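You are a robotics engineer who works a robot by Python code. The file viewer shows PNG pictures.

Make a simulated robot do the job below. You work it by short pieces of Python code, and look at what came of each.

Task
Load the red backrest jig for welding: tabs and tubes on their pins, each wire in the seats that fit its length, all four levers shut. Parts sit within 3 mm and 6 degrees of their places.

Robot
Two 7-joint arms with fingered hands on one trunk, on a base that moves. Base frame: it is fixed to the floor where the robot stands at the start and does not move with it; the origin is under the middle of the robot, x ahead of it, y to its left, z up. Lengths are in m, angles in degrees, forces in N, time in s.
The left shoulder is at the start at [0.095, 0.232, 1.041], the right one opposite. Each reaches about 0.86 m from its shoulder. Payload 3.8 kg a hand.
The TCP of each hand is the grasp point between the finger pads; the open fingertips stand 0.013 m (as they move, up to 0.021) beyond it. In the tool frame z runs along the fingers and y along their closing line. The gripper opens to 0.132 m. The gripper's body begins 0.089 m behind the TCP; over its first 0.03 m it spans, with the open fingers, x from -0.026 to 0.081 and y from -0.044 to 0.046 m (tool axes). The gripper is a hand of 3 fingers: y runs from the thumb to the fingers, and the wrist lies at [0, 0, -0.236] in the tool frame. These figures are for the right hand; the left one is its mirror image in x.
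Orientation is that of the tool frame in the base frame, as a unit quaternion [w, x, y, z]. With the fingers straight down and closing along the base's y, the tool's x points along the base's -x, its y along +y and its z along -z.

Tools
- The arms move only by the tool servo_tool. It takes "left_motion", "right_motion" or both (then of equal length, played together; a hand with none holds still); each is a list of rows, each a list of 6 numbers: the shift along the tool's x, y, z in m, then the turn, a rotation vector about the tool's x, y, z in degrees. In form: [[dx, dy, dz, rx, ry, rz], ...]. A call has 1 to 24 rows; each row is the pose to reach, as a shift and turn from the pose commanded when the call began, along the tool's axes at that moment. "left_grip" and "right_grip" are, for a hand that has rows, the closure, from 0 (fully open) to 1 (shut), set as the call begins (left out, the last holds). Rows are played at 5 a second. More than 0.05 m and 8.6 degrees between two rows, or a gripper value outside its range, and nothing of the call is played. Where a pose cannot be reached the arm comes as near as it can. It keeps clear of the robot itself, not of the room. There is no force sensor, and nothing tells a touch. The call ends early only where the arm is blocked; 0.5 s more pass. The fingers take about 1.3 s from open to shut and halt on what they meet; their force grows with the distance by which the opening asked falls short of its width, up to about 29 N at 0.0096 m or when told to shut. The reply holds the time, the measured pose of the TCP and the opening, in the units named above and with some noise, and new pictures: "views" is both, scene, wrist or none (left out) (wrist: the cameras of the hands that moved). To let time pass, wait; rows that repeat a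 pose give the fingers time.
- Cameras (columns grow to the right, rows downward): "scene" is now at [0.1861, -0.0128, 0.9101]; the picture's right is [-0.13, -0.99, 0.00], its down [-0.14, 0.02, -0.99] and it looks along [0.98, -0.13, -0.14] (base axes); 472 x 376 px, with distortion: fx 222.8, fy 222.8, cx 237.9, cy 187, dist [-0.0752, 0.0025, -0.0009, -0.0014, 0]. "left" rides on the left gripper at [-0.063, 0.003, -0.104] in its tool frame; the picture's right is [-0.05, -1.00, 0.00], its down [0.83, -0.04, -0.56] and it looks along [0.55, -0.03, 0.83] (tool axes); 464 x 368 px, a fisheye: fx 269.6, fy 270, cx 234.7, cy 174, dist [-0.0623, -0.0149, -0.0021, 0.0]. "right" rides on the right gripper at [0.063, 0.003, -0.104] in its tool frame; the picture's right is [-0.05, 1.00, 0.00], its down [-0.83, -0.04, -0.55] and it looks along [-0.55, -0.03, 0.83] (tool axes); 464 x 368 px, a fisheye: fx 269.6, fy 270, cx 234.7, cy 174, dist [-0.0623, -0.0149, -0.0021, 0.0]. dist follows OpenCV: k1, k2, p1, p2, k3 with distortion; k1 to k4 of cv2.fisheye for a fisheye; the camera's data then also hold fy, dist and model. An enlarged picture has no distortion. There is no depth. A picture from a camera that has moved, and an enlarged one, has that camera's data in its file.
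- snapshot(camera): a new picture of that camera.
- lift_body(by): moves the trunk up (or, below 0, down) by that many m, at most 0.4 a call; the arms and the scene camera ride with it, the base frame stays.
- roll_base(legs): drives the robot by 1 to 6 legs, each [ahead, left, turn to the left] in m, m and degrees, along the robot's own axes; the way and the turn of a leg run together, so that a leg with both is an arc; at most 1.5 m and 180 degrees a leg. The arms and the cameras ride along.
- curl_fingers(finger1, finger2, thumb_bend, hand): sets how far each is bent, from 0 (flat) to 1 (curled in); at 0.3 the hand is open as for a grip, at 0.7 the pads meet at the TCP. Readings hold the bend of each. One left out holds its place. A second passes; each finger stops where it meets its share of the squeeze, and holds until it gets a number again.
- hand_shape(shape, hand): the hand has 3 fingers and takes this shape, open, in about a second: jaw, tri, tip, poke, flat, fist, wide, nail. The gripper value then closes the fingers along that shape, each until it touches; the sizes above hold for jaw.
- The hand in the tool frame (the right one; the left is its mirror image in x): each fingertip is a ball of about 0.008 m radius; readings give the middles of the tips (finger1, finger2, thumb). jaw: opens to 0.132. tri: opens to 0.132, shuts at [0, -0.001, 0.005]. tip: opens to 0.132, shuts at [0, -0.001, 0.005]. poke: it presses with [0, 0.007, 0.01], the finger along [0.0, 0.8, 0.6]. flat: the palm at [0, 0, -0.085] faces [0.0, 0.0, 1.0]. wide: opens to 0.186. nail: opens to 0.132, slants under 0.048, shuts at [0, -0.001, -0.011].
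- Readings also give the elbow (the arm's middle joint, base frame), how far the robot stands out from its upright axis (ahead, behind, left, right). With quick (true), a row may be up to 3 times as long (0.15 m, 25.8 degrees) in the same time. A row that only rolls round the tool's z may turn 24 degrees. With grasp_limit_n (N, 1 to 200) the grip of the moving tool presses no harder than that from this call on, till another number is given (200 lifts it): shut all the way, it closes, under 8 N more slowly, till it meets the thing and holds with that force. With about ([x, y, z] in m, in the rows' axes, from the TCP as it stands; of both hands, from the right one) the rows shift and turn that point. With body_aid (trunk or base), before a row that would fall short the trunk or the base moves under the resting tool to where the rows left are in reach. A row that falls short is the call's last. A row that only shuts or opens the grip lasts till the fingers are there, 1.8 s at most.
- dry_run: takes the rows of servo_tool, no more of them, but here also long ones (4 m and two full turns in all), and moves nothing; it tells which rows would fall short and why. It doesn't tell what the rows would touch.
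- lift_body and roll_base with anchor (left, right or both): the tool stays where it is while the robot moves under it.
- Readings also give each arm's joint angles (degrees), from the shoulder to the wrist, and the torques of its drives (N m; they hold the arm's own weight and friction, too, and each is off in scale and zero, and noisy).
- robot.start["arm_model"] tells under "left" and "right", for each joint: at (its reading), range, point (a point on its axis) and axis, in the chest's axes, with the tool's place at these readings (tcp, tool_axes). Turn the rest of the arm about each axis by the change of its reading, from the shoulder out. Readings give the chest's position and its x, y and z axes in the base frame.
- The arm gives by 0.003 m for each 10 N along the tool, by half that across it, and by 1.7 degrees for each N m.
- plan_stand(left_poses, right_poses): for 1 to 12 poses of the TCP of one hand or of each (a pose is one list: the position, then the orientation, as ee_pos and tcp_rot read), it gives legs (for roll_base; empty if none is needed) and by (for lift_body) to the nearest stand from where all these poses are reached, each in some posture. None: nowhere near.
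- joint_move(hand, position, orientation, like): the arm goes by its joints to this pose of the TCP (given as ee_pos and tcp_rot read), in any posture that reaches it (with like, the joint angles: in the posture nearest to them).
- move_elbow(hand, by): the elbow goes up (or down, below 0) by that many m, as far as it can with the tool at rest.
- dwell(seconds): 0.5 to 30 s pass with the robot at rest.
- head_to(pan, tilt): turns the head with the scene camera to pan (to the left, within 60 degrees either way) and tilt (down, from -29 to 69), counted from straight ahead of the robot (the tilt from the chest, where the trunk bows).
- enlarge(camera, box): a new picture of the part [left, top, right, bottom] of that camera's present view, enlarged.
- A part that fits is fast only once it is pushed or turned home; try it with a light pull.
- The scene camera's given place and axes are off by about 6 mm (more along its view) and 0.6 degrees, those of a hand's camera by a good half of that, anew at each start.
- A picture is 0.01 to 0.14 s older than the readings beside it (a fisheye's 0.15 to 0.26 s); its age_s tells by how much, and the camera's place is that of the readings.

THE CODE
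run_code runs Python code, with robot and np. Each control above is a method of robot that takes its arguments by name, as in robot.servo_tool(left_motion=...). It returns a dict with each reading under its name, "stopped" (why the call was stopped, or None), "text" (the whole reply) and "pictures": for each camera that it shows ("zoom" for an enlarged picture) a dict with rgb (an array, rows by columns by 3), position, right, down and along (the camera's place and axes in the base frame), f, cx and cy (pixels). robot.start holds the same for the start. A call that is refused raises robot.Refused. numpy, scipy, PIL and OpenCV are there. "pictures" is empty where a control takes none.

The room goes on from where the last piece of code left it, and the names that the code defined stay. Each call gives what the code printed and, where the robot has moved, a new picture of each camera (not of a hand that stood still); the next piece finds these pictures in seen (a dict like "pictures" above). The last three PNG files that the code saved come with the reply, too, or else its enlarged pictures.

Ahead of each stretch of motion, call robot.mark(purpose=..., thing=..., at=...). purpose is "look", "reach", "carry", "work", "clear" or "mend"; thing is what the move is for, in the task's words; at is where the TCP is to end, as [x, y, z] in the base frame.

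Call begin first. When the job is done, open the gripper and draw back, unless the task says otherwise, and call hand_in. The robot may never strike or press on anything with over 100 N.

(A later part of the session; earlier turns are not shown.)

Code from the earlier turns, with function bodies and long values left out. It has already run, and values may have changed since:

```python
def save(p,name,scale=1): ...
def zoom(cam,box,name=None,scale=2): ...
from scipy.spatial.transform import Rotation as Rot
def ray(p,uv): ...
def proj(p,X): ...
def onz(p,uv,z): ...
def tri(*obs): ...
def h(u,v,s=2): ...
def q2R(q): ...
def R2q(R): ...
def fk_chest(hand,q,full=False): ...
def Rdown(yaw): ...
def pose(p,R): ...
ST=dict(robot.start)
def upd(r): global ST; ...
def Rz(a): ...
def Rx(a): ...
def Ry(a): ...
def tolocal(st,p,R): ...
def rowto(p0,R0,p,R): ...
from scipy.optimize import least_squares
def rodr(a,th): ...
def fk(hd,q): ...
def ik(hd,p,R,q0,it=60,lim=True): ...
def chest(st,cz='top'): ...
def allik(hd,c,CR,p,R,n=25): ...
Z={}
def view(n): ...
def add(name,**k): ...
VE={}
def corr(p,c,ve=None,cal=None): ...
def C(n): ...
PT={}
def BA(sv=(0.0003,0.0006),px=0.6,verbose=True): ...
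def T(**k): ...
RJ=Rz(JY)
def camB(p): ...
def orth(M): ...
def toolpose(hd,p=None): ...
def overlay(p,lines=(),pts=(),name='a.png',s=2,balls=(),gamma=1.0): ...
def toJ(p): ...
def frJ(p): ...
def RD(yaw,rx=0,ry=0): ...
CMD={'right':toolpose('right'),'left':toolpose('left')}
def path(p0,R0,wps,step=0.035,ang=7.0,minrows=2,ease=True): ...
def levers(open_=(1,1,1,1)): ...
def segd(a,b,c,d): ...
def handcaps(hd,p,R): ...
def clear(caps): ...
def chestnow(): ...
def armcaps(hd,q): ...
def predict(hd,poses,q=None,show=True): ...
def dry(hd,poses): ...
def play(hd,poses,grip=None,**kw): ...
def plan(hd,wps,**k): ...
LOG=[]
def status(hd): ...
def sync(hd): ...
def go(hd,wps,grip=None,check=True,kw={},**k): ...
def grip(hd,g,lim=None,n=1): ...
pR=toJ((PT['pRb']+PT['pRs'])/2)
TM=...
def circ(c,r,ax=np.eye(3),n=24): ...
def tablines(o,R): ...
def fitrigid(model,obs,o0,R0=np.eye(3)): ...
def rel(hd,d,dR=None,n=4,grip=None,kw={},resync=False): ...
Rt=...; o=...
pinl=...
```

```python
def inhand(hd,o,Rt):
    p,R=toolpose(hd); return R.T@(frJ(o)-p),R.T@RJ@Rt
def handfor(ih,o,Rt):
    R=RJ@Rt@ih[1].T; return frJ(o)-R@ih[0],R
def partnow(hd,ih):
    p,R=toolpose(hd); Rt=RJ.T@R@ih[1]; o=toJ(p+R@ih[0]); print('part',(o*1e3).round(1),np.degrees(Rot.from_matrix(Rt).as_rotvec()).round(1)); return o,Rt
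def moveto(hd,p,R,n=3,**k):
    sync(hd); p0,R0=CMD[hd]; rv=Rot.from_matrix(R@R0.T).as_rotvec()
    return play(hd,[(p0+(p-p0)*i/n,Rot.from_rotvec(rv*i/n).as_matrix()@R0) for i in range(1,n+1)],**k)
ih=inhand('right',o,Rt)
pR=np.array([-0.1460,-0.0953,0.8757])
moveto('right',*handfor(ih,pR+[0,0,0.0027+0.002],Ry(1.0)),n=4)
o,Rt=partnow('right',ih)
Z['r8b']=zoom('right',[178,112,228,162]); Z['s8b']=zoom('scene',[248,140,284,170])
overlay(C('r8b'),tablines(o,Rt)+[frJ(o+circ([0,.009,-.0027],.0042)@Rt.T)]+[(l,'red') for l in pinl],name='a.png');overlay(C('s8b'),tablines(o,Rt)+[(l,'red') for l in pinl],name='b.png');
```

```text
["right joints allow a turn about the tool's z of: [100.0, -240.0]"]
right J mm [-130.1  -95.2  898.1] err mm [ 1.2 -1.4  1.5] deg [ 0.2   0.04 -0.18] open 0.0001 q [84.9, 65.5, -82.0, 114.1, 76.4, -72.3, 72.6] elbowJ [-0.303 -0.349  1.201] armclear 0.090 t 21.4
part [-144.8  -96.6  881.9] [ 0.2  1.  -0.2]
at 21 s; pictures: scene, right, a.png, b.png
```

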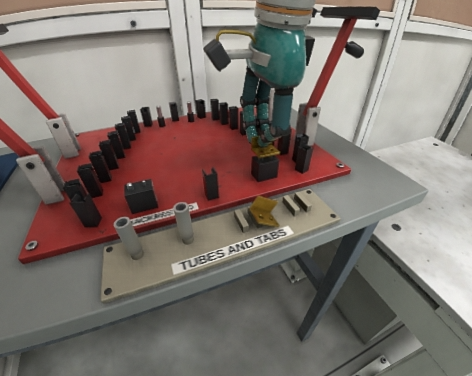

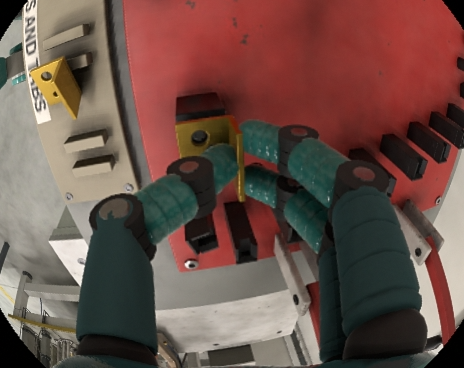

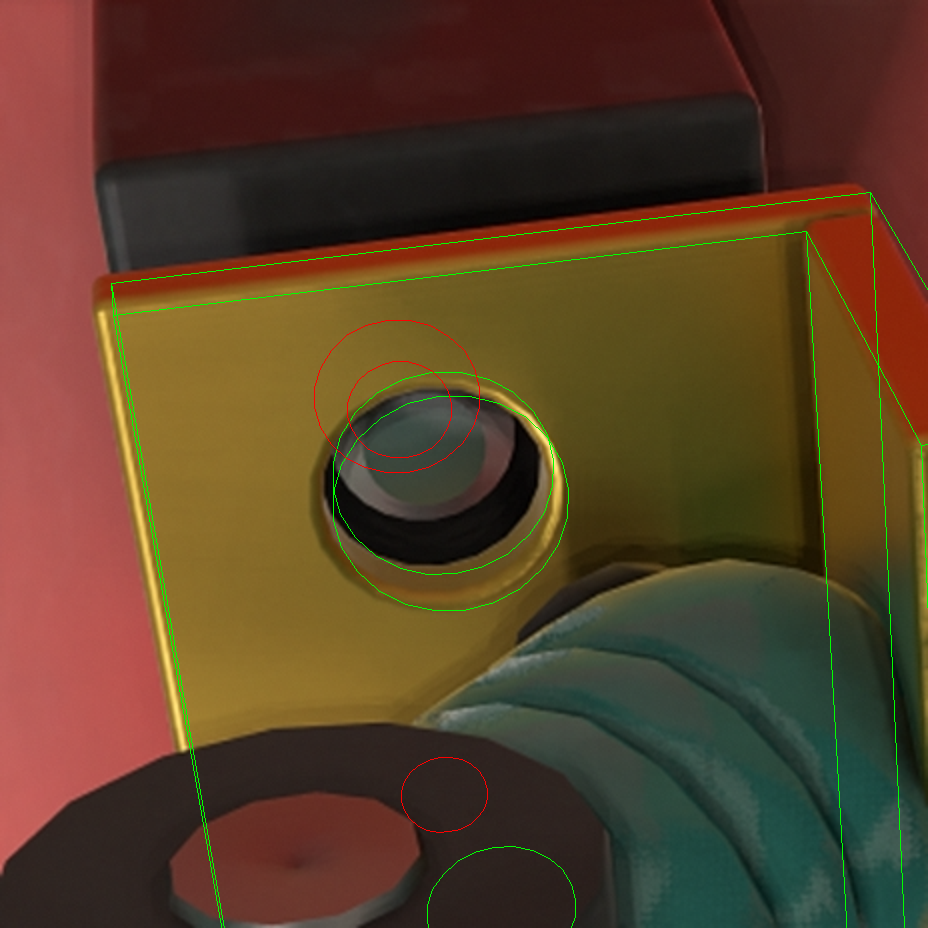

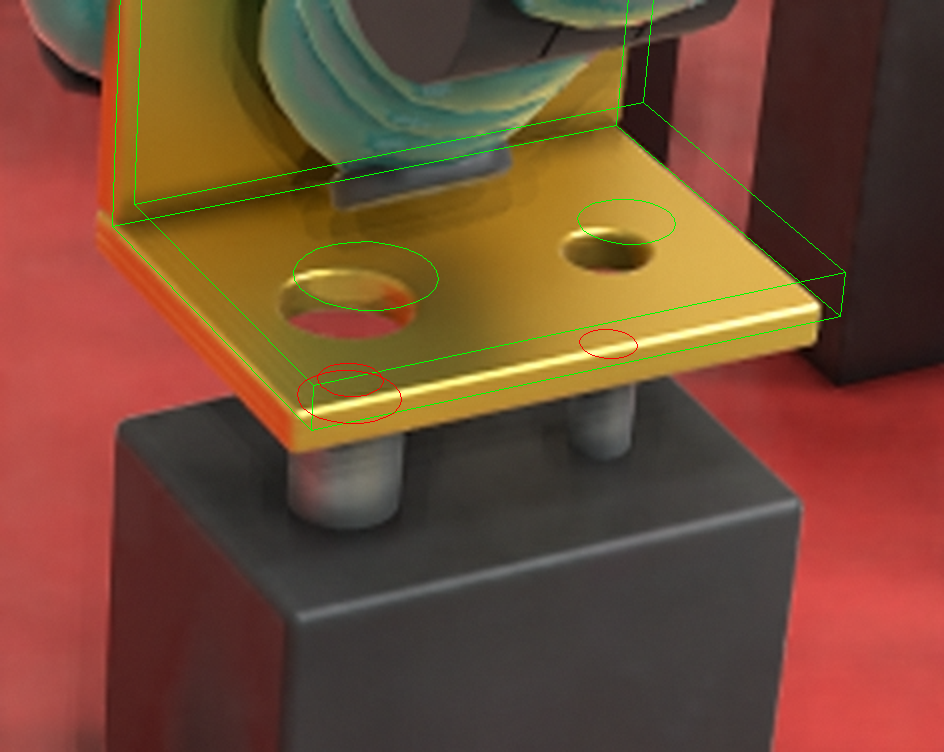

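```python
Z['r8a']=zoom('right',[170,90,300,220]); 
add('pRb',r8b=(424,452)); add('bRNL',r8b=(101,180),s8b=(298,620),r7b=(220,154)); add('bRFL',r8b=(757,103),s8b=(121,428),r7b=(874,106)); add('bRNR',s8b=(801,503))
BA(sv=(0.0008,0.001))
for k in ['pRb','pRs','bRNL','bRFL','bRNR']: print(k,(toJ(PT[k])*1e3).round(1),end='; ')
o,Rt=fitrigid(TM,dict(r8b=dict(big=(436,493),NL=(101,312)),r8a=dict(FLn=(480,338),FLf=(520,335),FRn=(499,791),FRf=(535,787)),s8b=dict(big=(347,304),small=(608,251),NL=(297,414),NR=(820,305))),pR+[0,0,.003])
for k in('big','small'): print(k,'underside',(o+Rt@(TM[k]-[0,0,0.0027]))*1e3)
pinl=[frJ(circ(toJ(PT['pRb'])-[0,0,.001],.0035)),frJ(circ(toJ(PT['pRb']),.0023)),frJ(circ(toJ(PT['pRs'])-[0,0,.001],.002)),frJ(circ(toJ(PT['pRb'])-[0,0,.0098],.0035)),frJ(circ(toJ(PT['pRs'])-[0,0,.0098],.002))]
overlay(C('r8b'),tablines(o,Rt)+[frJ(o+circ([0,.009,-.0027],.0042)@Rt.T)]+[(l,'red') for l in pinl],name='a.png');overlay(C('s8b'),tablines(o,Rt)+[(l,'red') for l in pinl],name='b.png');
```

```text
cost 92.8 rms 0.42 worst [('pRb', 'r8b', array([-3.7, -1.2])), ('bRFL', 'r7a', array([ 0.5, -2.5])), ('bRNL', 's2a', array([-1.2,  2.1])), ('bRFL', 'r7b', array([-1.3,  0.9])), ('pRb', 'r7b', array([1.2, 0.7]))]
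s [ 1.7 -1.8 -4.7] [-0.18 -0.2   0.31] +- [0.8 1.4 1.3] [0.12 0.1  0.09]
r [-0.9  0.2  1.5] [ 0.26  0.12 -0.15] +- [0.8 1.  1.8] [0.11 0.09 0.1 ]
l [-0.  0.  0.] [0. 0. 0.] +- [2. 2. 4.] [0.23 0.23 0.23]
r0 [ 0.7  0.4 -0.1] [0.01 0.02 0.03] | r1 [-0.5 -0.2 -0.7] [-0.01  0.04 -0.02] | r2 [-0.  -0.3  0.3] [-0.02 -0.02  0.01] | r3 [0.  0.5 1.6] [-0.   -0.01 -0.01] | r4 [1.1 0.  0.6] [-0.01 -0.01  0.01] | r5 [-0.5  0.1 -0.3] [0.   0.01 0.02] | r6 [-0.4 -0.6  0. ] [-0.01  0.01  0.01] | r7 [ 0.4 -0.6  0.1] [ 0.    0.01 -0.  ] | r8 [-0.3  0.5 -1.9] [-0.   -0.03 -0.03] | s0 [0.  0.4 0.4] [ 0.01  0.01 -0.04] | s1 [-0.2  0.2 -0.1] [ 0.02 -0.02  0.01] | s2 [-0.3 -0.3 -0.1] [-0.    0.    0.03] | s3 [-0.1 -0.4  0. ] [ 0.01 -0.01 -0.01] | s4 [ 0.1 -0.2 -0.1] [-0.02  0.02  0.01] | s5 [-0.  -0.  -0.2] [ 0.  0. -0.] | s7 [ 0.1  0.  -0. ] [-0.  0.  0.] | s8 [0.1 0.2 0.1] [ 0.01  0.   -0.  ] | 
pRb [-145.9  -85.7  876.5]; pRs [-146.1 -103.6  876.3]; bRNL [-156.1  -77.2  867.3]; bRFL [-130.5  -77.4  866.6]; bRNR [-155.8 -112.3  867. ]; 
fit o [-145.3  -94.1  881.6] rot xyz [1.1 0.1 0.4] res [ 1.9 -0.1 -2.9 -3.3  0.5  1.2  0.9 -0.1  2.1  1.2  1.2  0.3  0.9 -1.   0.2 -0.4  1.8  0.7  1.7  1.2]
big underside [-145.3756  -85.0599  879.0395]
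small underside [-145.237  -103.056   878.6912]
at 21 s; pictures: a.png, b.png
```

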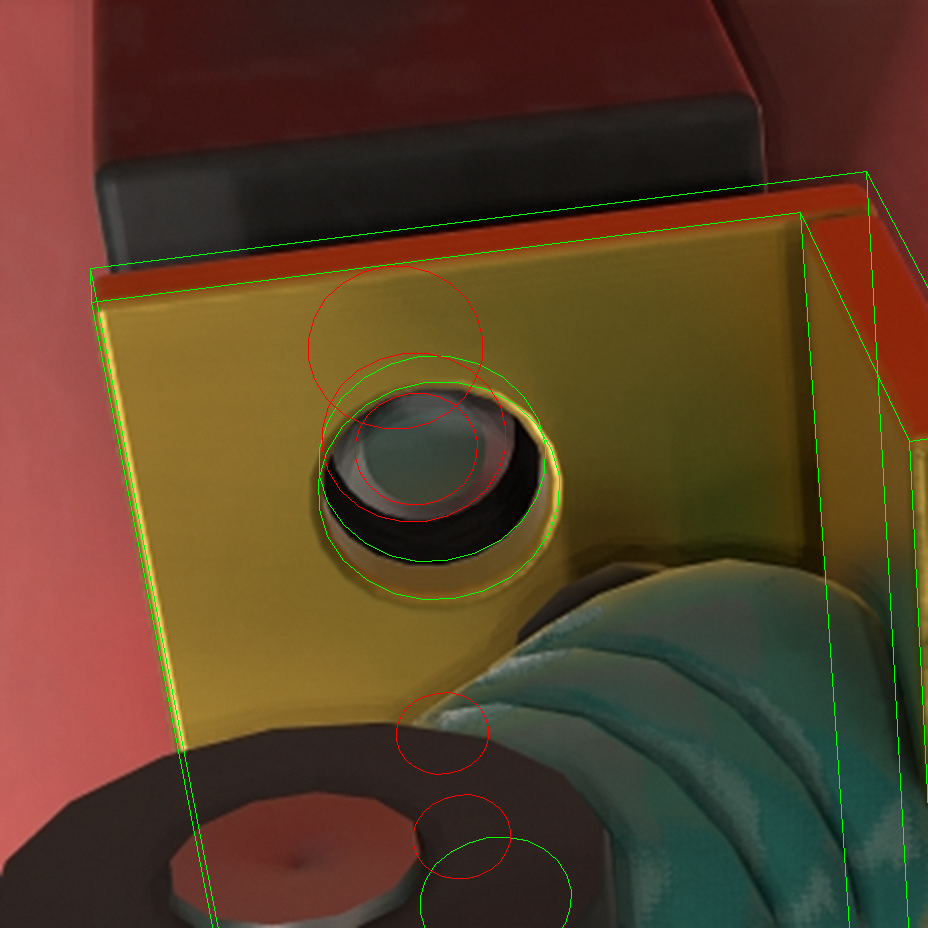

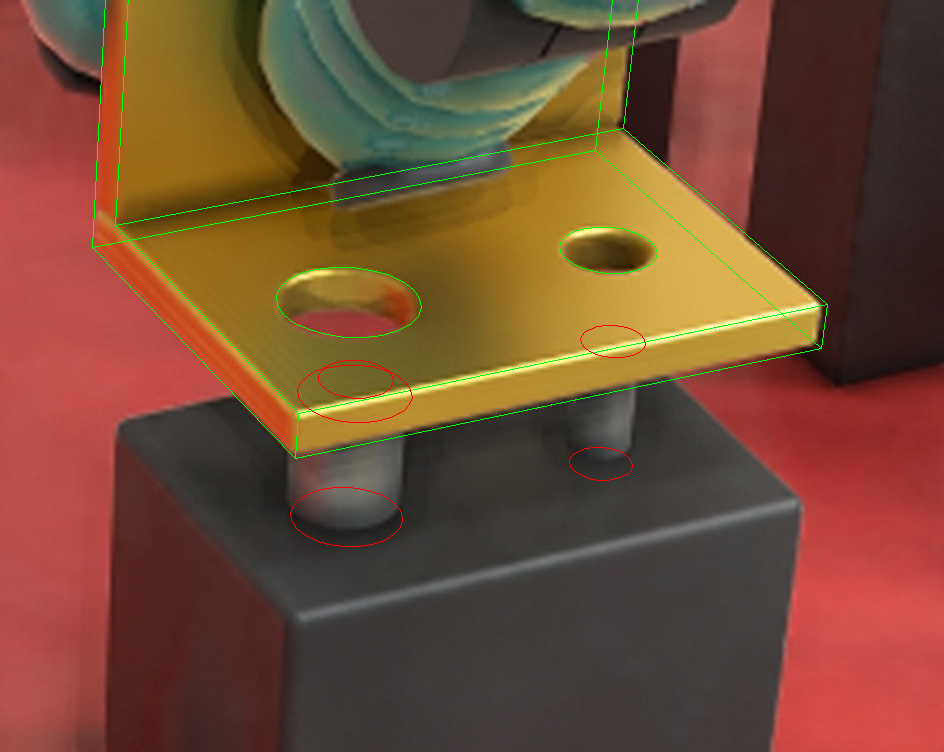

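```python
robot.mark(purpose='carry',thing='tab onto the right pins',at=list(CMD['right'][0]-[0,0,0.007]))
p0,R0=CMD['right']
play('right',[(p0+RJ@np.array(d)*1e-3,R0) for d in [(-0.25,-0.3,-1.2),(-0.25,-0.3,-2.6),(-0.25,-0.3,-4.2),(-0.25,-0.3,-6.5)]])
Z['r9b']=zoom('right',[178,112,228,162],'a.png'); Z['s9b']=zoom('scene',[248,140,284,170],'b.png'); print(ST['right_fingertips'],ST['right_joint torques'])
```

```text
["right joints allow a turn about the tool's z of: [100.0, -240.0]"]
right J mm [-131.4  -95.   890.4] err mm [ 0.2 -0.8  0.3] deg [ 0.39  0.04 -0.27] open 0.0001 q [84.2, 65.3, -82.2, 114.0, 75.6, -71.8, 72.9] elbowJ [-0.302 -0.351  1.2  ] armclear 0.087 t 22.5
[[0.0123, 0.0071, 0.0049], [-0.0125, 0.0072, 0.0051], [-0.0005, -0.0071, 0.0033]] [13.27, 4.14, 7.06, -0.03, -0.17, 0.1, 0.01]
at 22 s; pictures: scene, right, a.png, b.png
```

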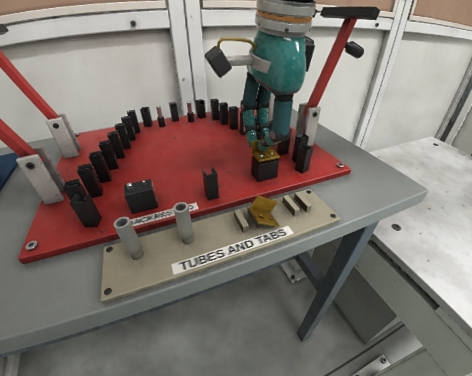

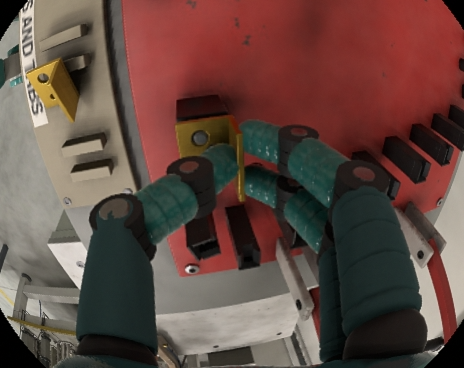

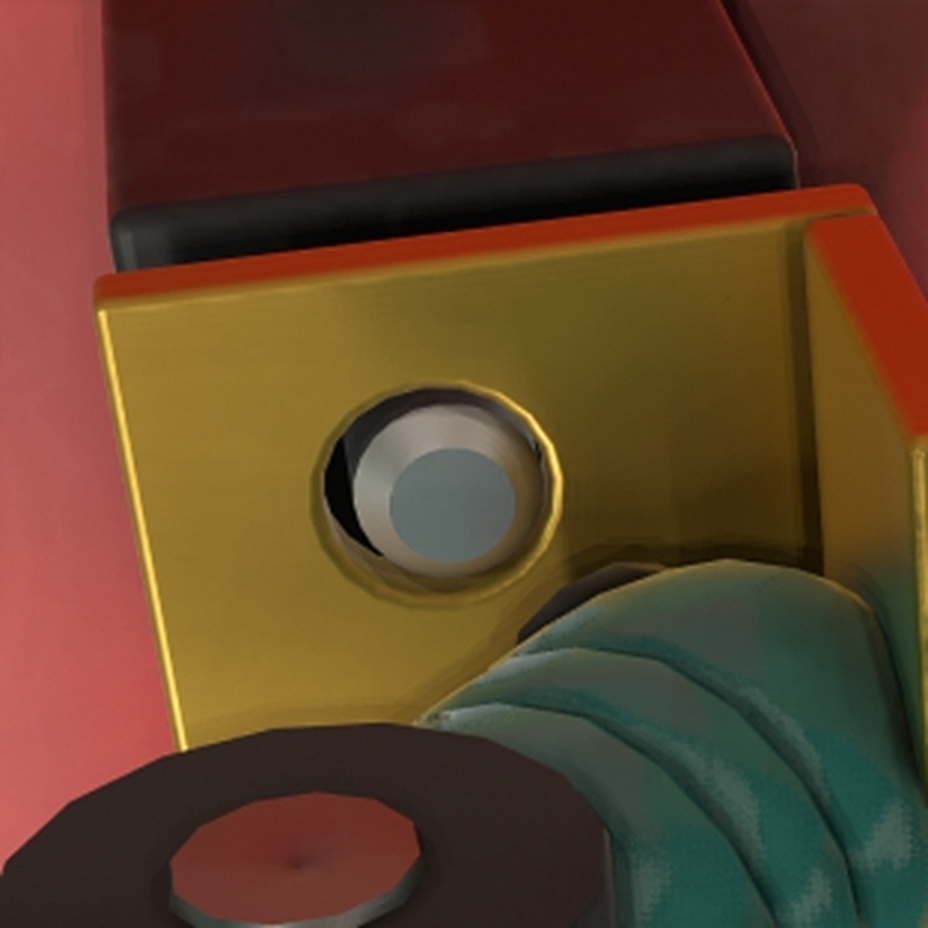

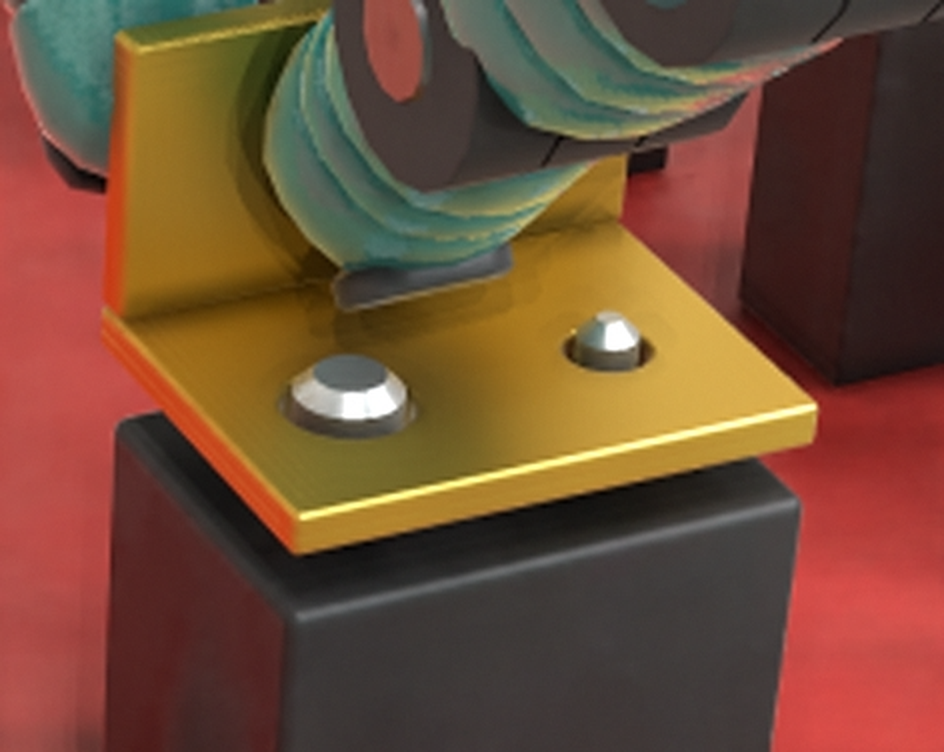

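```python
add('pRb',s9b=(351,372)); add('pRs',s9b=(607,316)); add('bRNL',s9b=(298,620)); add('bRNR',s9b=(801,503)); add('bRFL',s9b=(121,428))
rel('right',[0.0003,0,-0.003],n=2)
robot.mark(purpose='clear',thing='tab on the right pins',at=list(CMD['right'][0]+[0,0,0.03]))
grip('right',0.90)
Z['s10b']=zoom('scene',[248,140,284,170],'b.png')
BA(sv=(0.0008,0.001),verbose=False)
oA=toJ((PT['tAbig']+PT['tAsm'])/2); d=toJ(PT['tAbig'])-toJ(PT['tAsm']); print(oA,np.degrees(np.arctan2(d[2],d[1])),np.degrees(np.arctan2(d[0],d[1])))
RA=Rx(32.5)
gA=oA+RA@np.array([0.0156,0,0.0168]); RgA=RJ@RA@Ry(-4)@Rdown(-90); upA=RA@np.array([0,0,1.])
here=toJ(CMD['right'][0])
ps=plan('right',[(frJ(here+[0,0,0.022]),CMD['right'][1]),(frJ([-0.175,-0.088,0.925]),RJ@Rx(14)@Ry(-6)@Rdown(-90)),(frJ(gA+upA*0.03),RgA)],step=0.025)
dry('right',ps); predict('right',ps); predict('right',ps+[(frJ(gA),RgA)]); print(gA)
```

```text
["right joints allow a turn about the tool's z of: [100.0, -250.0]"]
right J mm [-130.1  -94.   888.7] err mm [1.2 0.1 1.6] deg [ 0.3   0.02 -0.21] open 0.0001 q [84.0, 65.0, -82.3, 113.8, 75.3, -71.7, 72.9] elbowJ [-0.302 -0.351  1.197] armclear 0.086 t 23.2
open 0.0148 [[0.012, 0.0144, 0.0064], [-0.0116, 0.0145, 0.0059], [0.0004, -0.0152, 0.0027]] None
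[-0.2367 -0.0487  0.8419] 32.33896405240534 -0.4186073768370137
7 rows: every row is in reach
pred err 0.0000 armclear 0.063 handclear 0.066 q [ 66.  84. -76. 125.  97. -40.  52.] elbowJ [-0.395 -0.43   1.19 ]
pred err 0.0000 armclear 0.063 handclear 0.066 q [ 65.  79. -78. 124.  90. -38.  56.] elbowJ [-0.38  -0.421  1.17 ]
[-0.2211 -0.0578  0.8561]
at 25 s; pictures: scene, right, b.png
```

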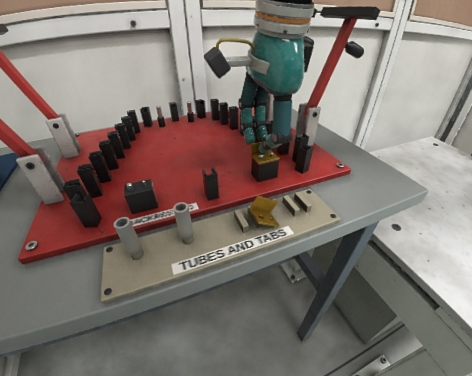

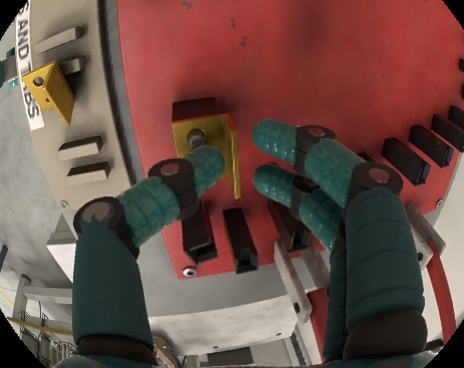

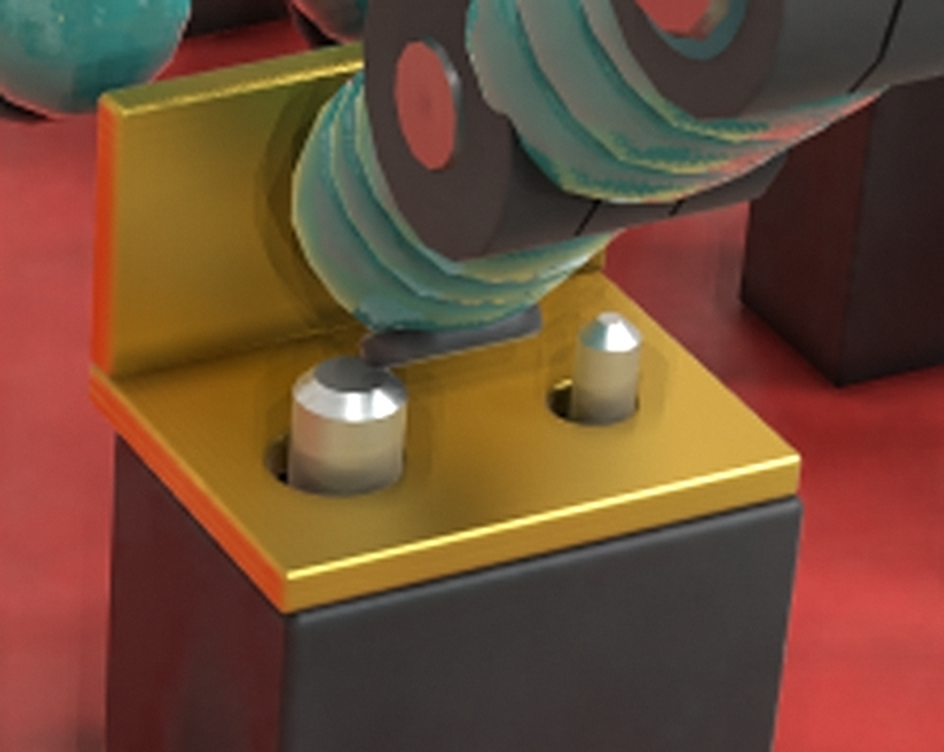

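```python
p3,R3=toolpose('right',Z['r3']); p3=p3+VE['r3'][:3]
for nm,k in dict(f_dist=dict(r3=(636,266),s3a=(346,229)),f_mid=dict(r3=(765,351),s3a=(331,68)),t_dist=dict(r3=(335,336),s3a=(561,335)),t_mid=dict(r3=(190,425),s3a=(658,251))).items():
    X,e=T(**k); print(nm,(R3.T@(X-p3)*1e3).round(1),e)
```

```text
f_dist [ 21.9  31.8 -11.6] [0.0004, 0.0004]
f_mid [ 21.6  45.3 -42.6] [0.0002, 0.0002]
t_dist [ 10.8 -27.7 -15.6] [0.0, 0.0]
t_mid [ 12.7 -47.9 -43.8] [0.0005, 0.0005]
at 25 s; pictures: none, as the robot has not moved
```

```python
robot.mark(purpose='reach',thing='tab (tilted one)',at=list(frJ(gA)))
play('right',ps)
Z['r11a']=zoom('right',[150,60,320,230]); Z['s11a']=zoom('scene',[225,160,315,240])
overlay(C('r11a'),tablines(oA,RA),name='a.png');overlay(C('s11a'),tablines(oA,RA),name='b.png'); print(ST['right_fingertips'])
```

```text
["right joints allow a turn about the tool's z of: [120.0, -220.0]"]
right J mm [-221.3  -72.6  880.5] err mm [-0.2  1.3 -0.8] deg [ 0.05  0.17 -0.44] open 0.013 q [65.7, 82.9, -75.6, 125.2, 95.9, -40.2, 53.6] elbowJ [-0.393 -0.429  1.189] armclear 0.066 t 26.6
[[0.012, 0.0144, 0.0064], [-0.0116, 0.0145, 0.0059], [-0.0002, -0.016, 0.0043]]
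at 27 s; pictures: scene, right, a.png, b.png
```

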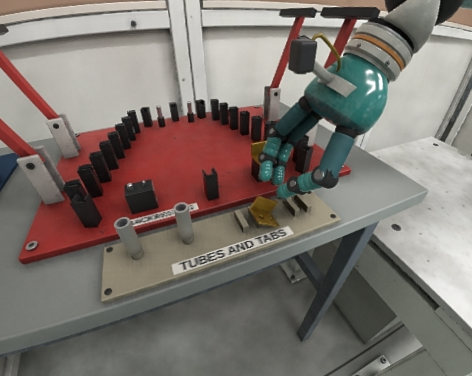

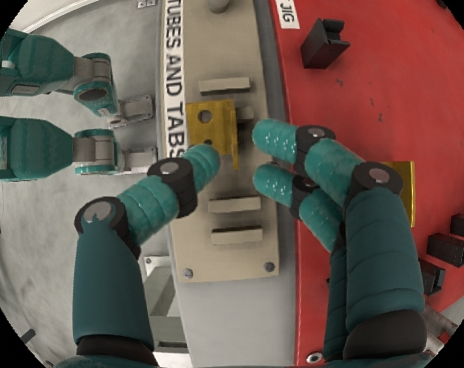

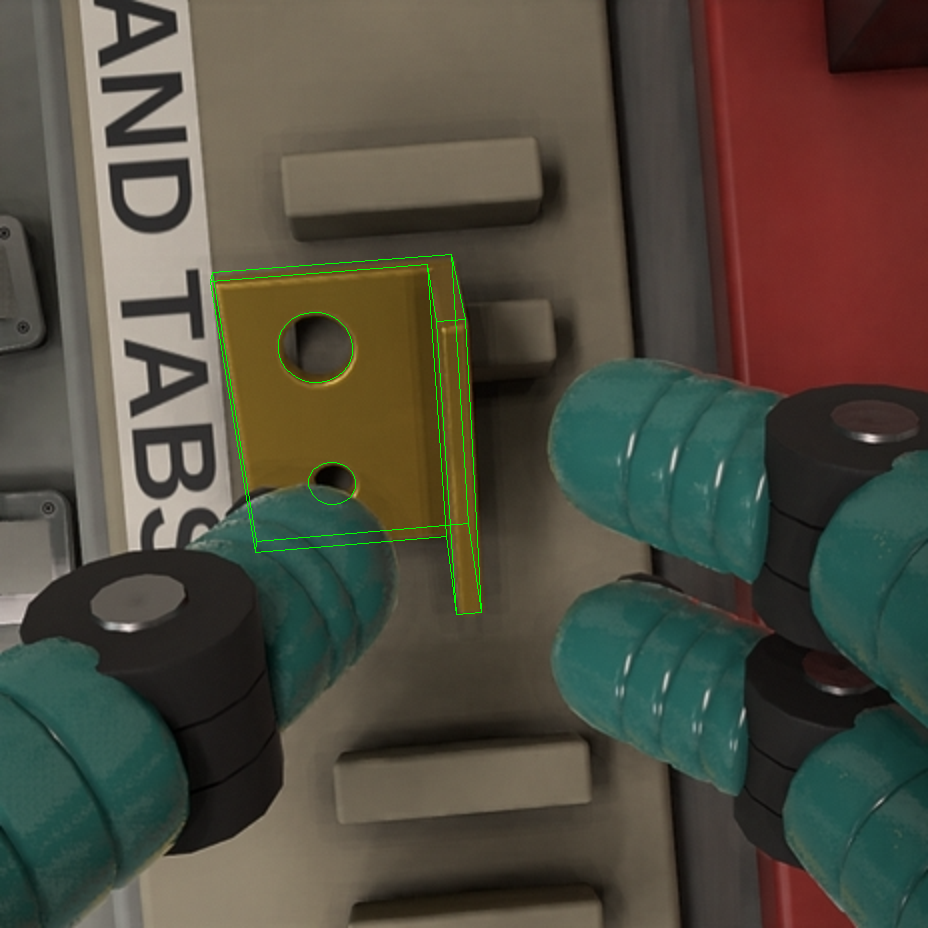

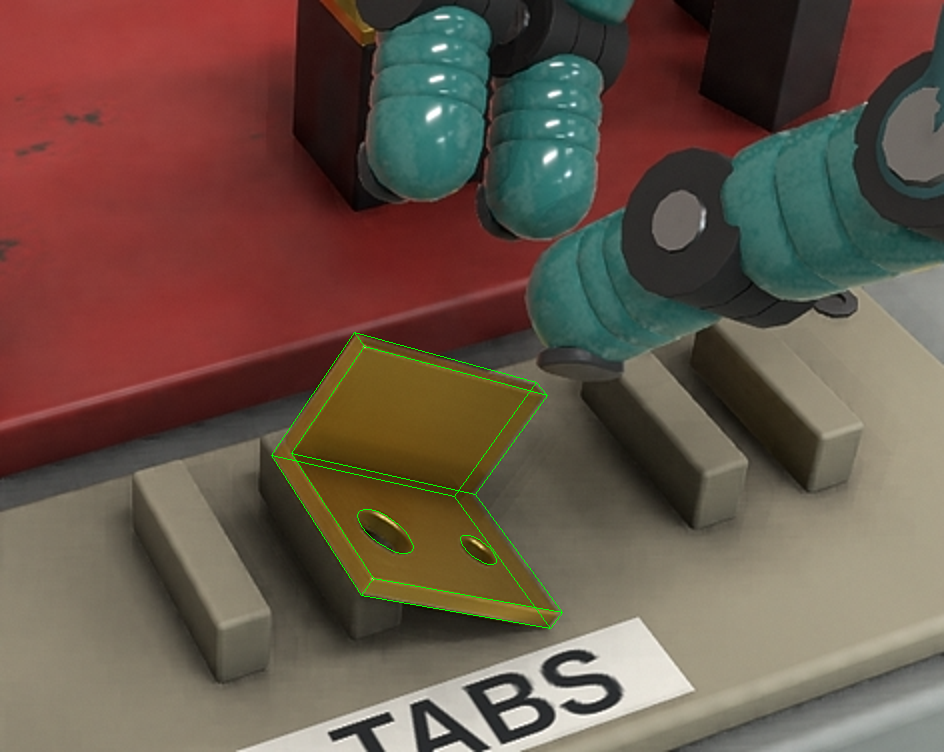

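```python
add('tAbig',r11a=(318,351),s11a=(385,532)); add('tAsm',r11a=(333,486),s11a=(478,550))
play('right',plan('right',[(frJ(gA+[0.0003,0,0]),RgA)],step=0.012))
Z['r12a']=zoom('right',[170,90,300,220],'a.png')
grip('right',1.0,lim=15)
Z['r12b']=zoom('right',[170,90,300,220],'b.png'); Z['s12a']=zoom('scene',[225,160,315,240],'c.png')
```

```text
["right joints allow a turn about the tool's z of: [110.0, -230.0]"]
right J mm [-219.8  -56.   857.9] err mm [1.  1.8 1.9] deg [-0.01  0.18 -0.37] open 0.013 q [66.2, 78.8, -78.7, 123.7, 90.4, -38.2, 57.7] elbowJ [-0.376 -0.418  1.173] armclear 0.071 t 27.8
open 0.0003 [[0.012, 0.0066, 0.005], [-0.012, 0.0066, 0.0053], [-0.0001, -0.0074, 0.0029]] None
at 29 s; pictures: scene, right, a.png, b.png, c.png
```

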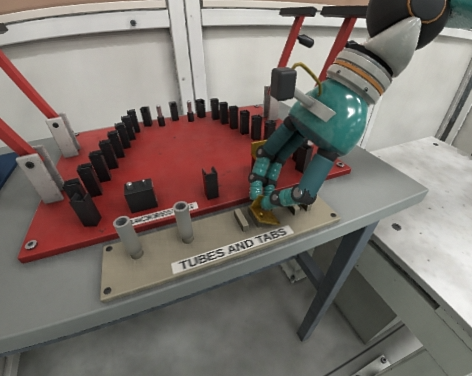

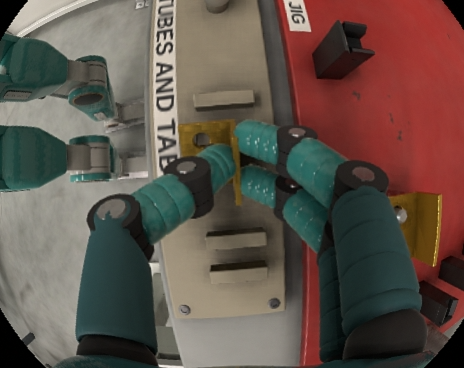

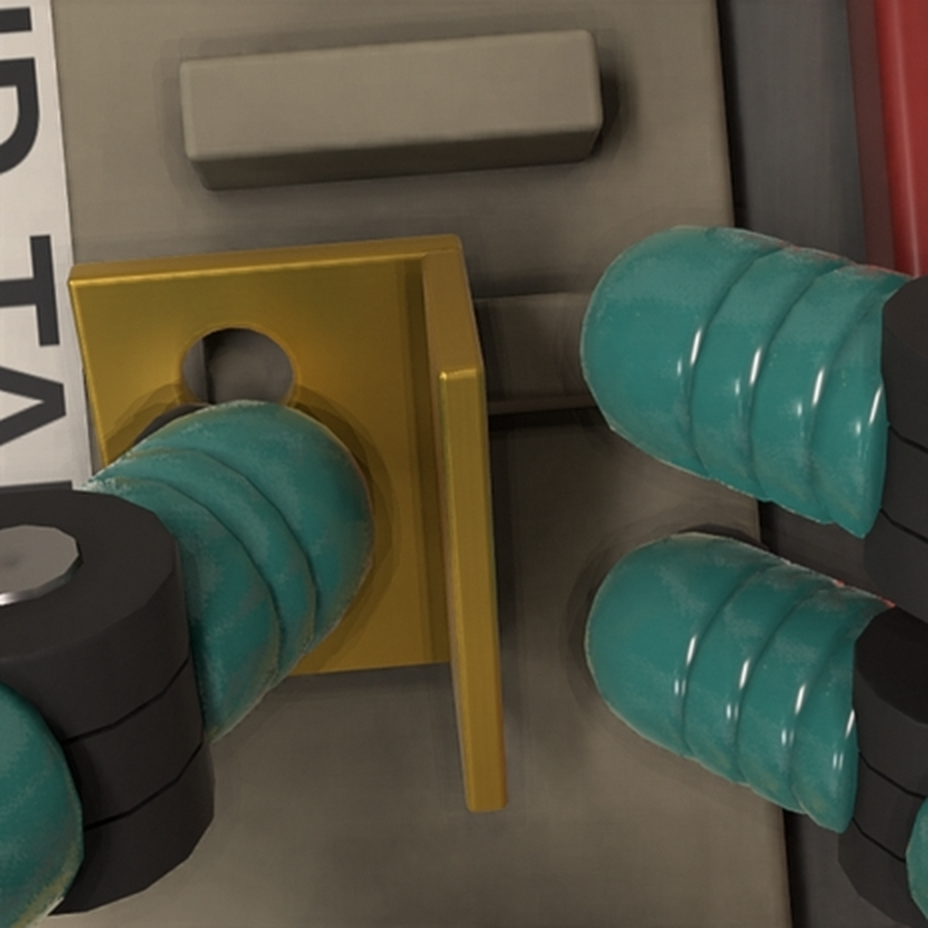

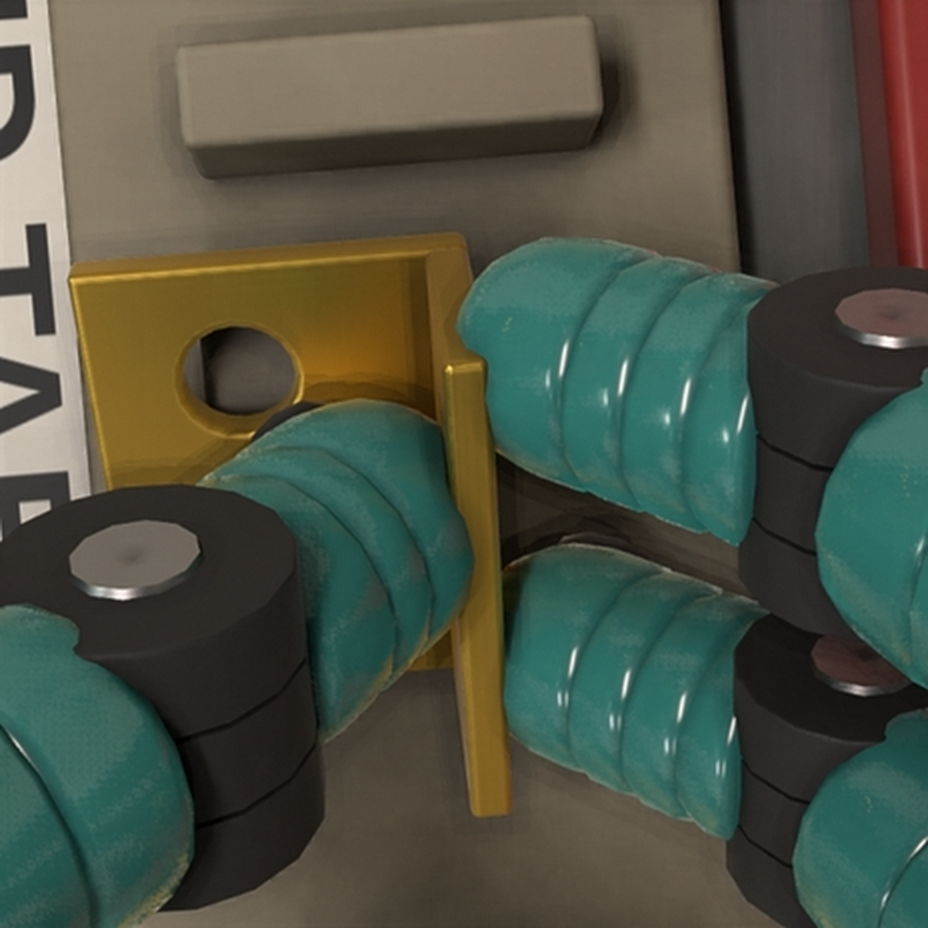

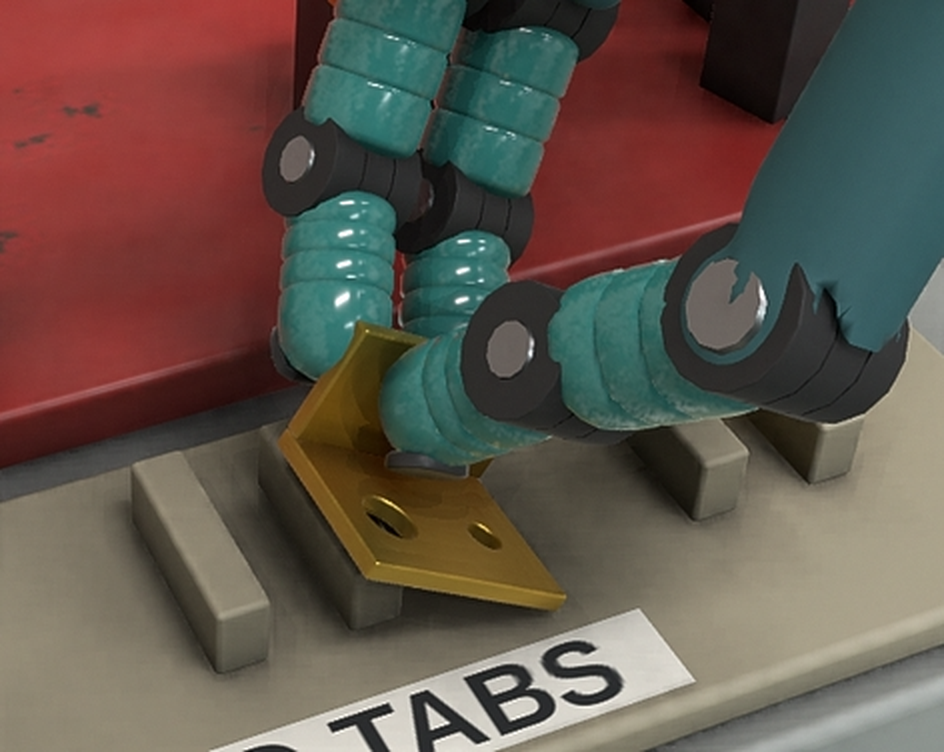

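```python
o,Rt=fitrigid(TM,dict(r12b=dict(big=(240,380),NL=(72,281),FLn=(446,368),FLf=(485,366),FRn=(475,815),FRf=(511,812)),s12a=dict(big=(390,517),small=(485,536),NL=(377,565),NR=(565,598))),oA,RA)
ih=inhand('right',o,Rt); print(ih)
pL=toJ((PT['pLb']+PT['pLs'])/2); print(pL)
pt,Rt_=handfor(ih,pL+[0,0,0.0027+0.005],np.eye(3))
robot.mark(purpose='carry',thing='tab to the left pins',at=list(pt-[0,0,0.012]))
here=toJ(CMD['right'][0])
ps=plan('right',[(frJ(here+[0,-0.004,0.025]),CMD['right'][1]),(frJ([-0.195,-0.02,0.925]),RJ@Rx(18)@Ry(-4)@Rdown(-90)),(frJ(toJ(pt)+[-0.006,-0.02,0.022]),Rt_),(pt,Rt_)],step=0.028)
ok=dry('right',ps); predict('right',ps)
if ok:
    play('right',ps)
    Z['r13a']=zoom('right',[170,90,300,220],'a.png'); Z['s13a']=zoom('scene',[95,140,185,215],'b.png'); Z['r13b']=zoom('right',[178,108,232,162],'c.png')
```

```text
fit o [-236.1  -49.6  842. ] rot xyz [31.5  0.3  0. ] res [ 0.1  1.6 -0.4  0.4 -0.1  0.4  0.4 -0.3 -0.  -0.4 -1.  -0.4 -1.1  0.1 -1.3 -0.6 -0.8 -0.   0.2 -0.6]
(array([-0.0031, -0.0175,  0.0158]), array([[ 0.0059,  0.9998,  0.017 ],
       [ 0.9971, -0.0071,  0.0762],
       [ 0.0763,  0.0165, -0.9969]]))
[-0.146   0.0956  0.8769]
10 rows: every row is in reach
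pred err 0.0002 armclear 0.069 handclear 0.072 q [ 95.  35. -84.  92.  87. -77.  80.] elbowJ [-0.232 -0.187  1.194]
["right joints allow a turn about the tool's z of: [90.0, -250.0]"]
right J mm [-127.7   96.5  902.2] err mm [ 2.  -1.8  0.5] deg [ 0.18  0.04 -0.07] open 0.0001 q [95.0, 34.4, -83.2, 91.0, 86.9, -77.5, 79.9] elbowJ [-0.234 -0.186  1.193] armclear 0.117 t 31.5
at 32 s; pictures: scene, right, a.png, b.png, c.png
```

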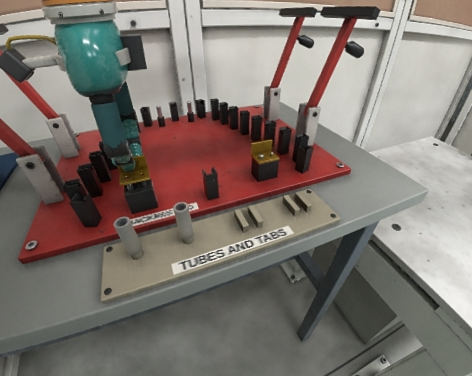

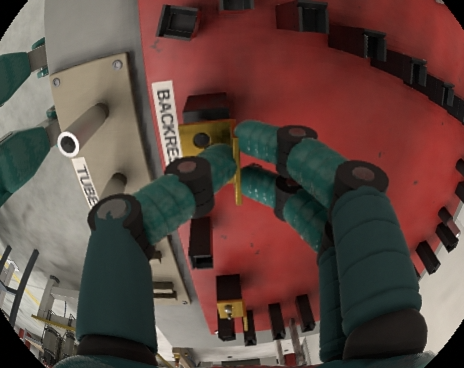

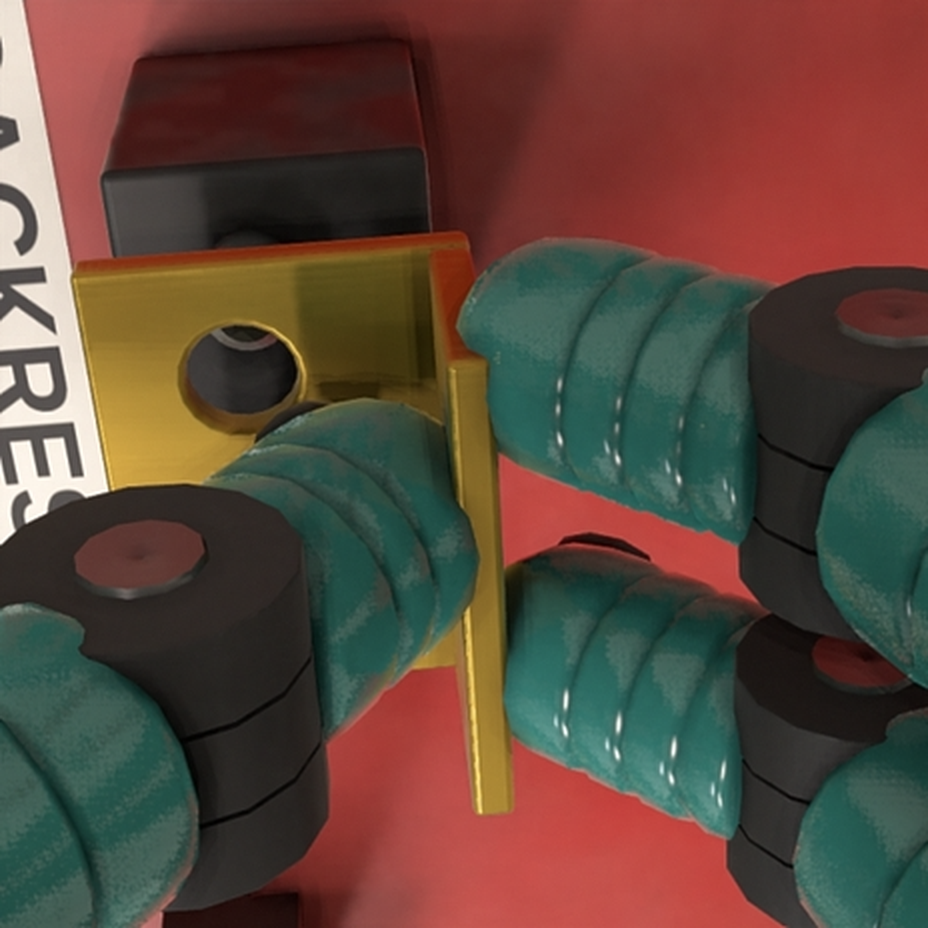

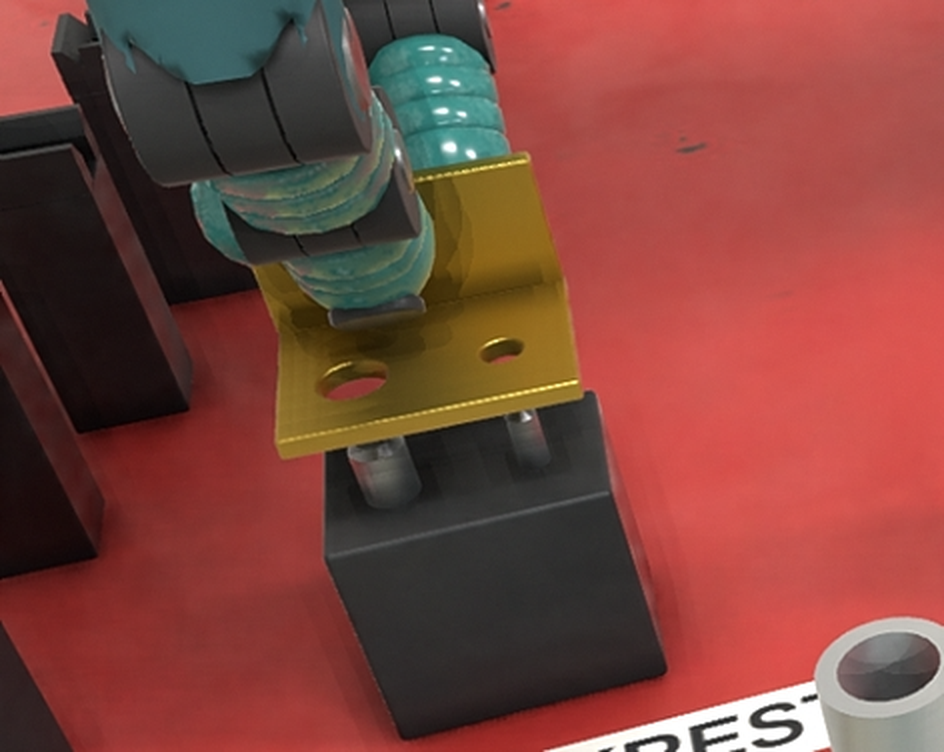

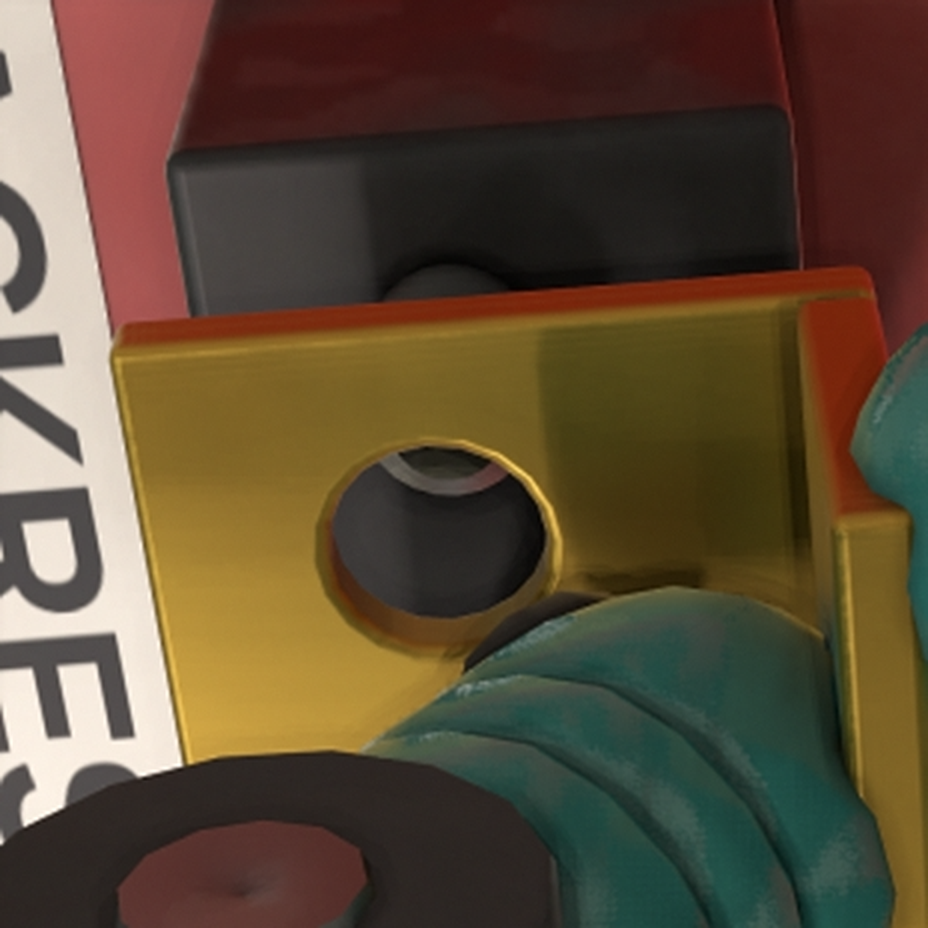

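```python
BM={k:np.array(v)*1e-3 for k,v in dict(NL=(-10.1,17.4,-9.3),FL=(15.4,17.4,-9.4),NR=(-10.1,-17.4,-9.3),FR=(15.4,-17.4,-9.4),big=(0,9,0),small=(0,-9,0),bigb=(0,9,-9),smallb=(0,-9,-9)).items()}
def relfit(model,obs,o0,R0,bmodel,bobs,b0,pr=0.001):
    """fixed part stays at b0; each view may shift; returns part pose in jig frame"""
    pics=sorted(set(obs)|set(bobs)); vs=sorted({view(k) for k in pics})
    def cams(x): return {k:corr(Z[k],view(k)[0],np.r_[x[6+3*vs.index(view(k)):9+3*vs.index(view(k))],0,0,0]) for k in pics}
    def res(x):
        R=Rot.from_rotvec(x[3:6]).as_matrix()@R0; cm=cams(x)
        return np.concatenate([proj(cm[k],frJ(x[:3]+R@model[n]))-np.array(h(*uv)) for k,d in obs.items() for n,uv in d.items()]+[proj(cm[k],frJ(b0+bmodel[n]))-np.array(h(*uv)) for k,d in bobs.items() for n,uv in d.items()]+[x[6:]/pr])
    s=least_squares(res,np.r_[o0,0,0,0,np.zeros(3*len(vs))],x_scale=[1e-3]*3+[.02]*3+[1e-3]*3*len(vs)); R=Rot.from_rotvec(s.x[3:6]).as_matrix()@R0
    for i,v in enumerate(vs): VE[v]=np.r_[s.x[6+3*i:9+3*i],0,0,0]
    print('part-fixed mm',((s.x[:3]-b0)*1e3).round(2),'rot',np.degrees(Rot.from_matrix(R).as_rotvec()).round(1),'res',s.fun.round(1)); return s.x[:3],R
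def pinlines(b):
    L=[]
    for y,r in((.009,.0035),(-.009,.002)): L+=[circ(b+[0,y,0],r-.0012),circ(b+[0,y,-.0012],r),circ(b+[0,y,-.009],r)]
    L.append(b+np.array([BM[k] for k in('NL','FL','FR','NR','NL')])); return [(frJ(l),'red') for l in L]
o,Rt=relfit(TM,dict(r13a=dict(big=(242,376),NL=(76,278),FLn=(450,362),FLf=(486,361),FRn=(477,813),FRf=(512,811)),r13b=dict(big=(440,546)),s13a=dict(big=(353,380),small=(502,351),NL=(277,443),NR=(581,383),FRn=(528,157))),pL+[0,0,.008],np.eye(3),
  BM,dict(r13b=dict(NL=(173,167),FL=(787,114),big=(444,430)),s13a=dict(NL=(328,558),NR=(609,492),FR=(593,393),bigb=(392,489),smallb=(534,456))),pL)
Z['s13b']=zoom('scene',[118,165,162,200])
overlay(C('r13b'),tablines(o,Rt)+[frJ(o+circ([0,.009,-.0027],.0042)@Rt.T)]+pinlines(pL),name='a.png');overlay(C('s13b'),tablines(o,Rt)+pinlines(pL),name='b.png');
```

```text
part-fixed mm [ 0.25 -0.77  9.47] rot [ 0.5 -0.5 -0.1] res [ 0.3  0.2 -1.8 -2.1 -0.9  1.   1.3 -0.  -0.  -0.3 -0.3 -0.8  0.2 -0.2  0.9 -0.7  0.6 -1.1  1.2  0.3  0.  -1.   0.3 -0.5  0.4  0.5  2.9  2.  -2.9 -1.2 -1.2
 -0.6 -1.3 -0.  -1.5 -1.9  0.5  2.6  0.3  3.1 -2.1  0.2  0.6 -0.3 -0.3 -0.2]
at 32 s; pictures: a.png, b.png
```

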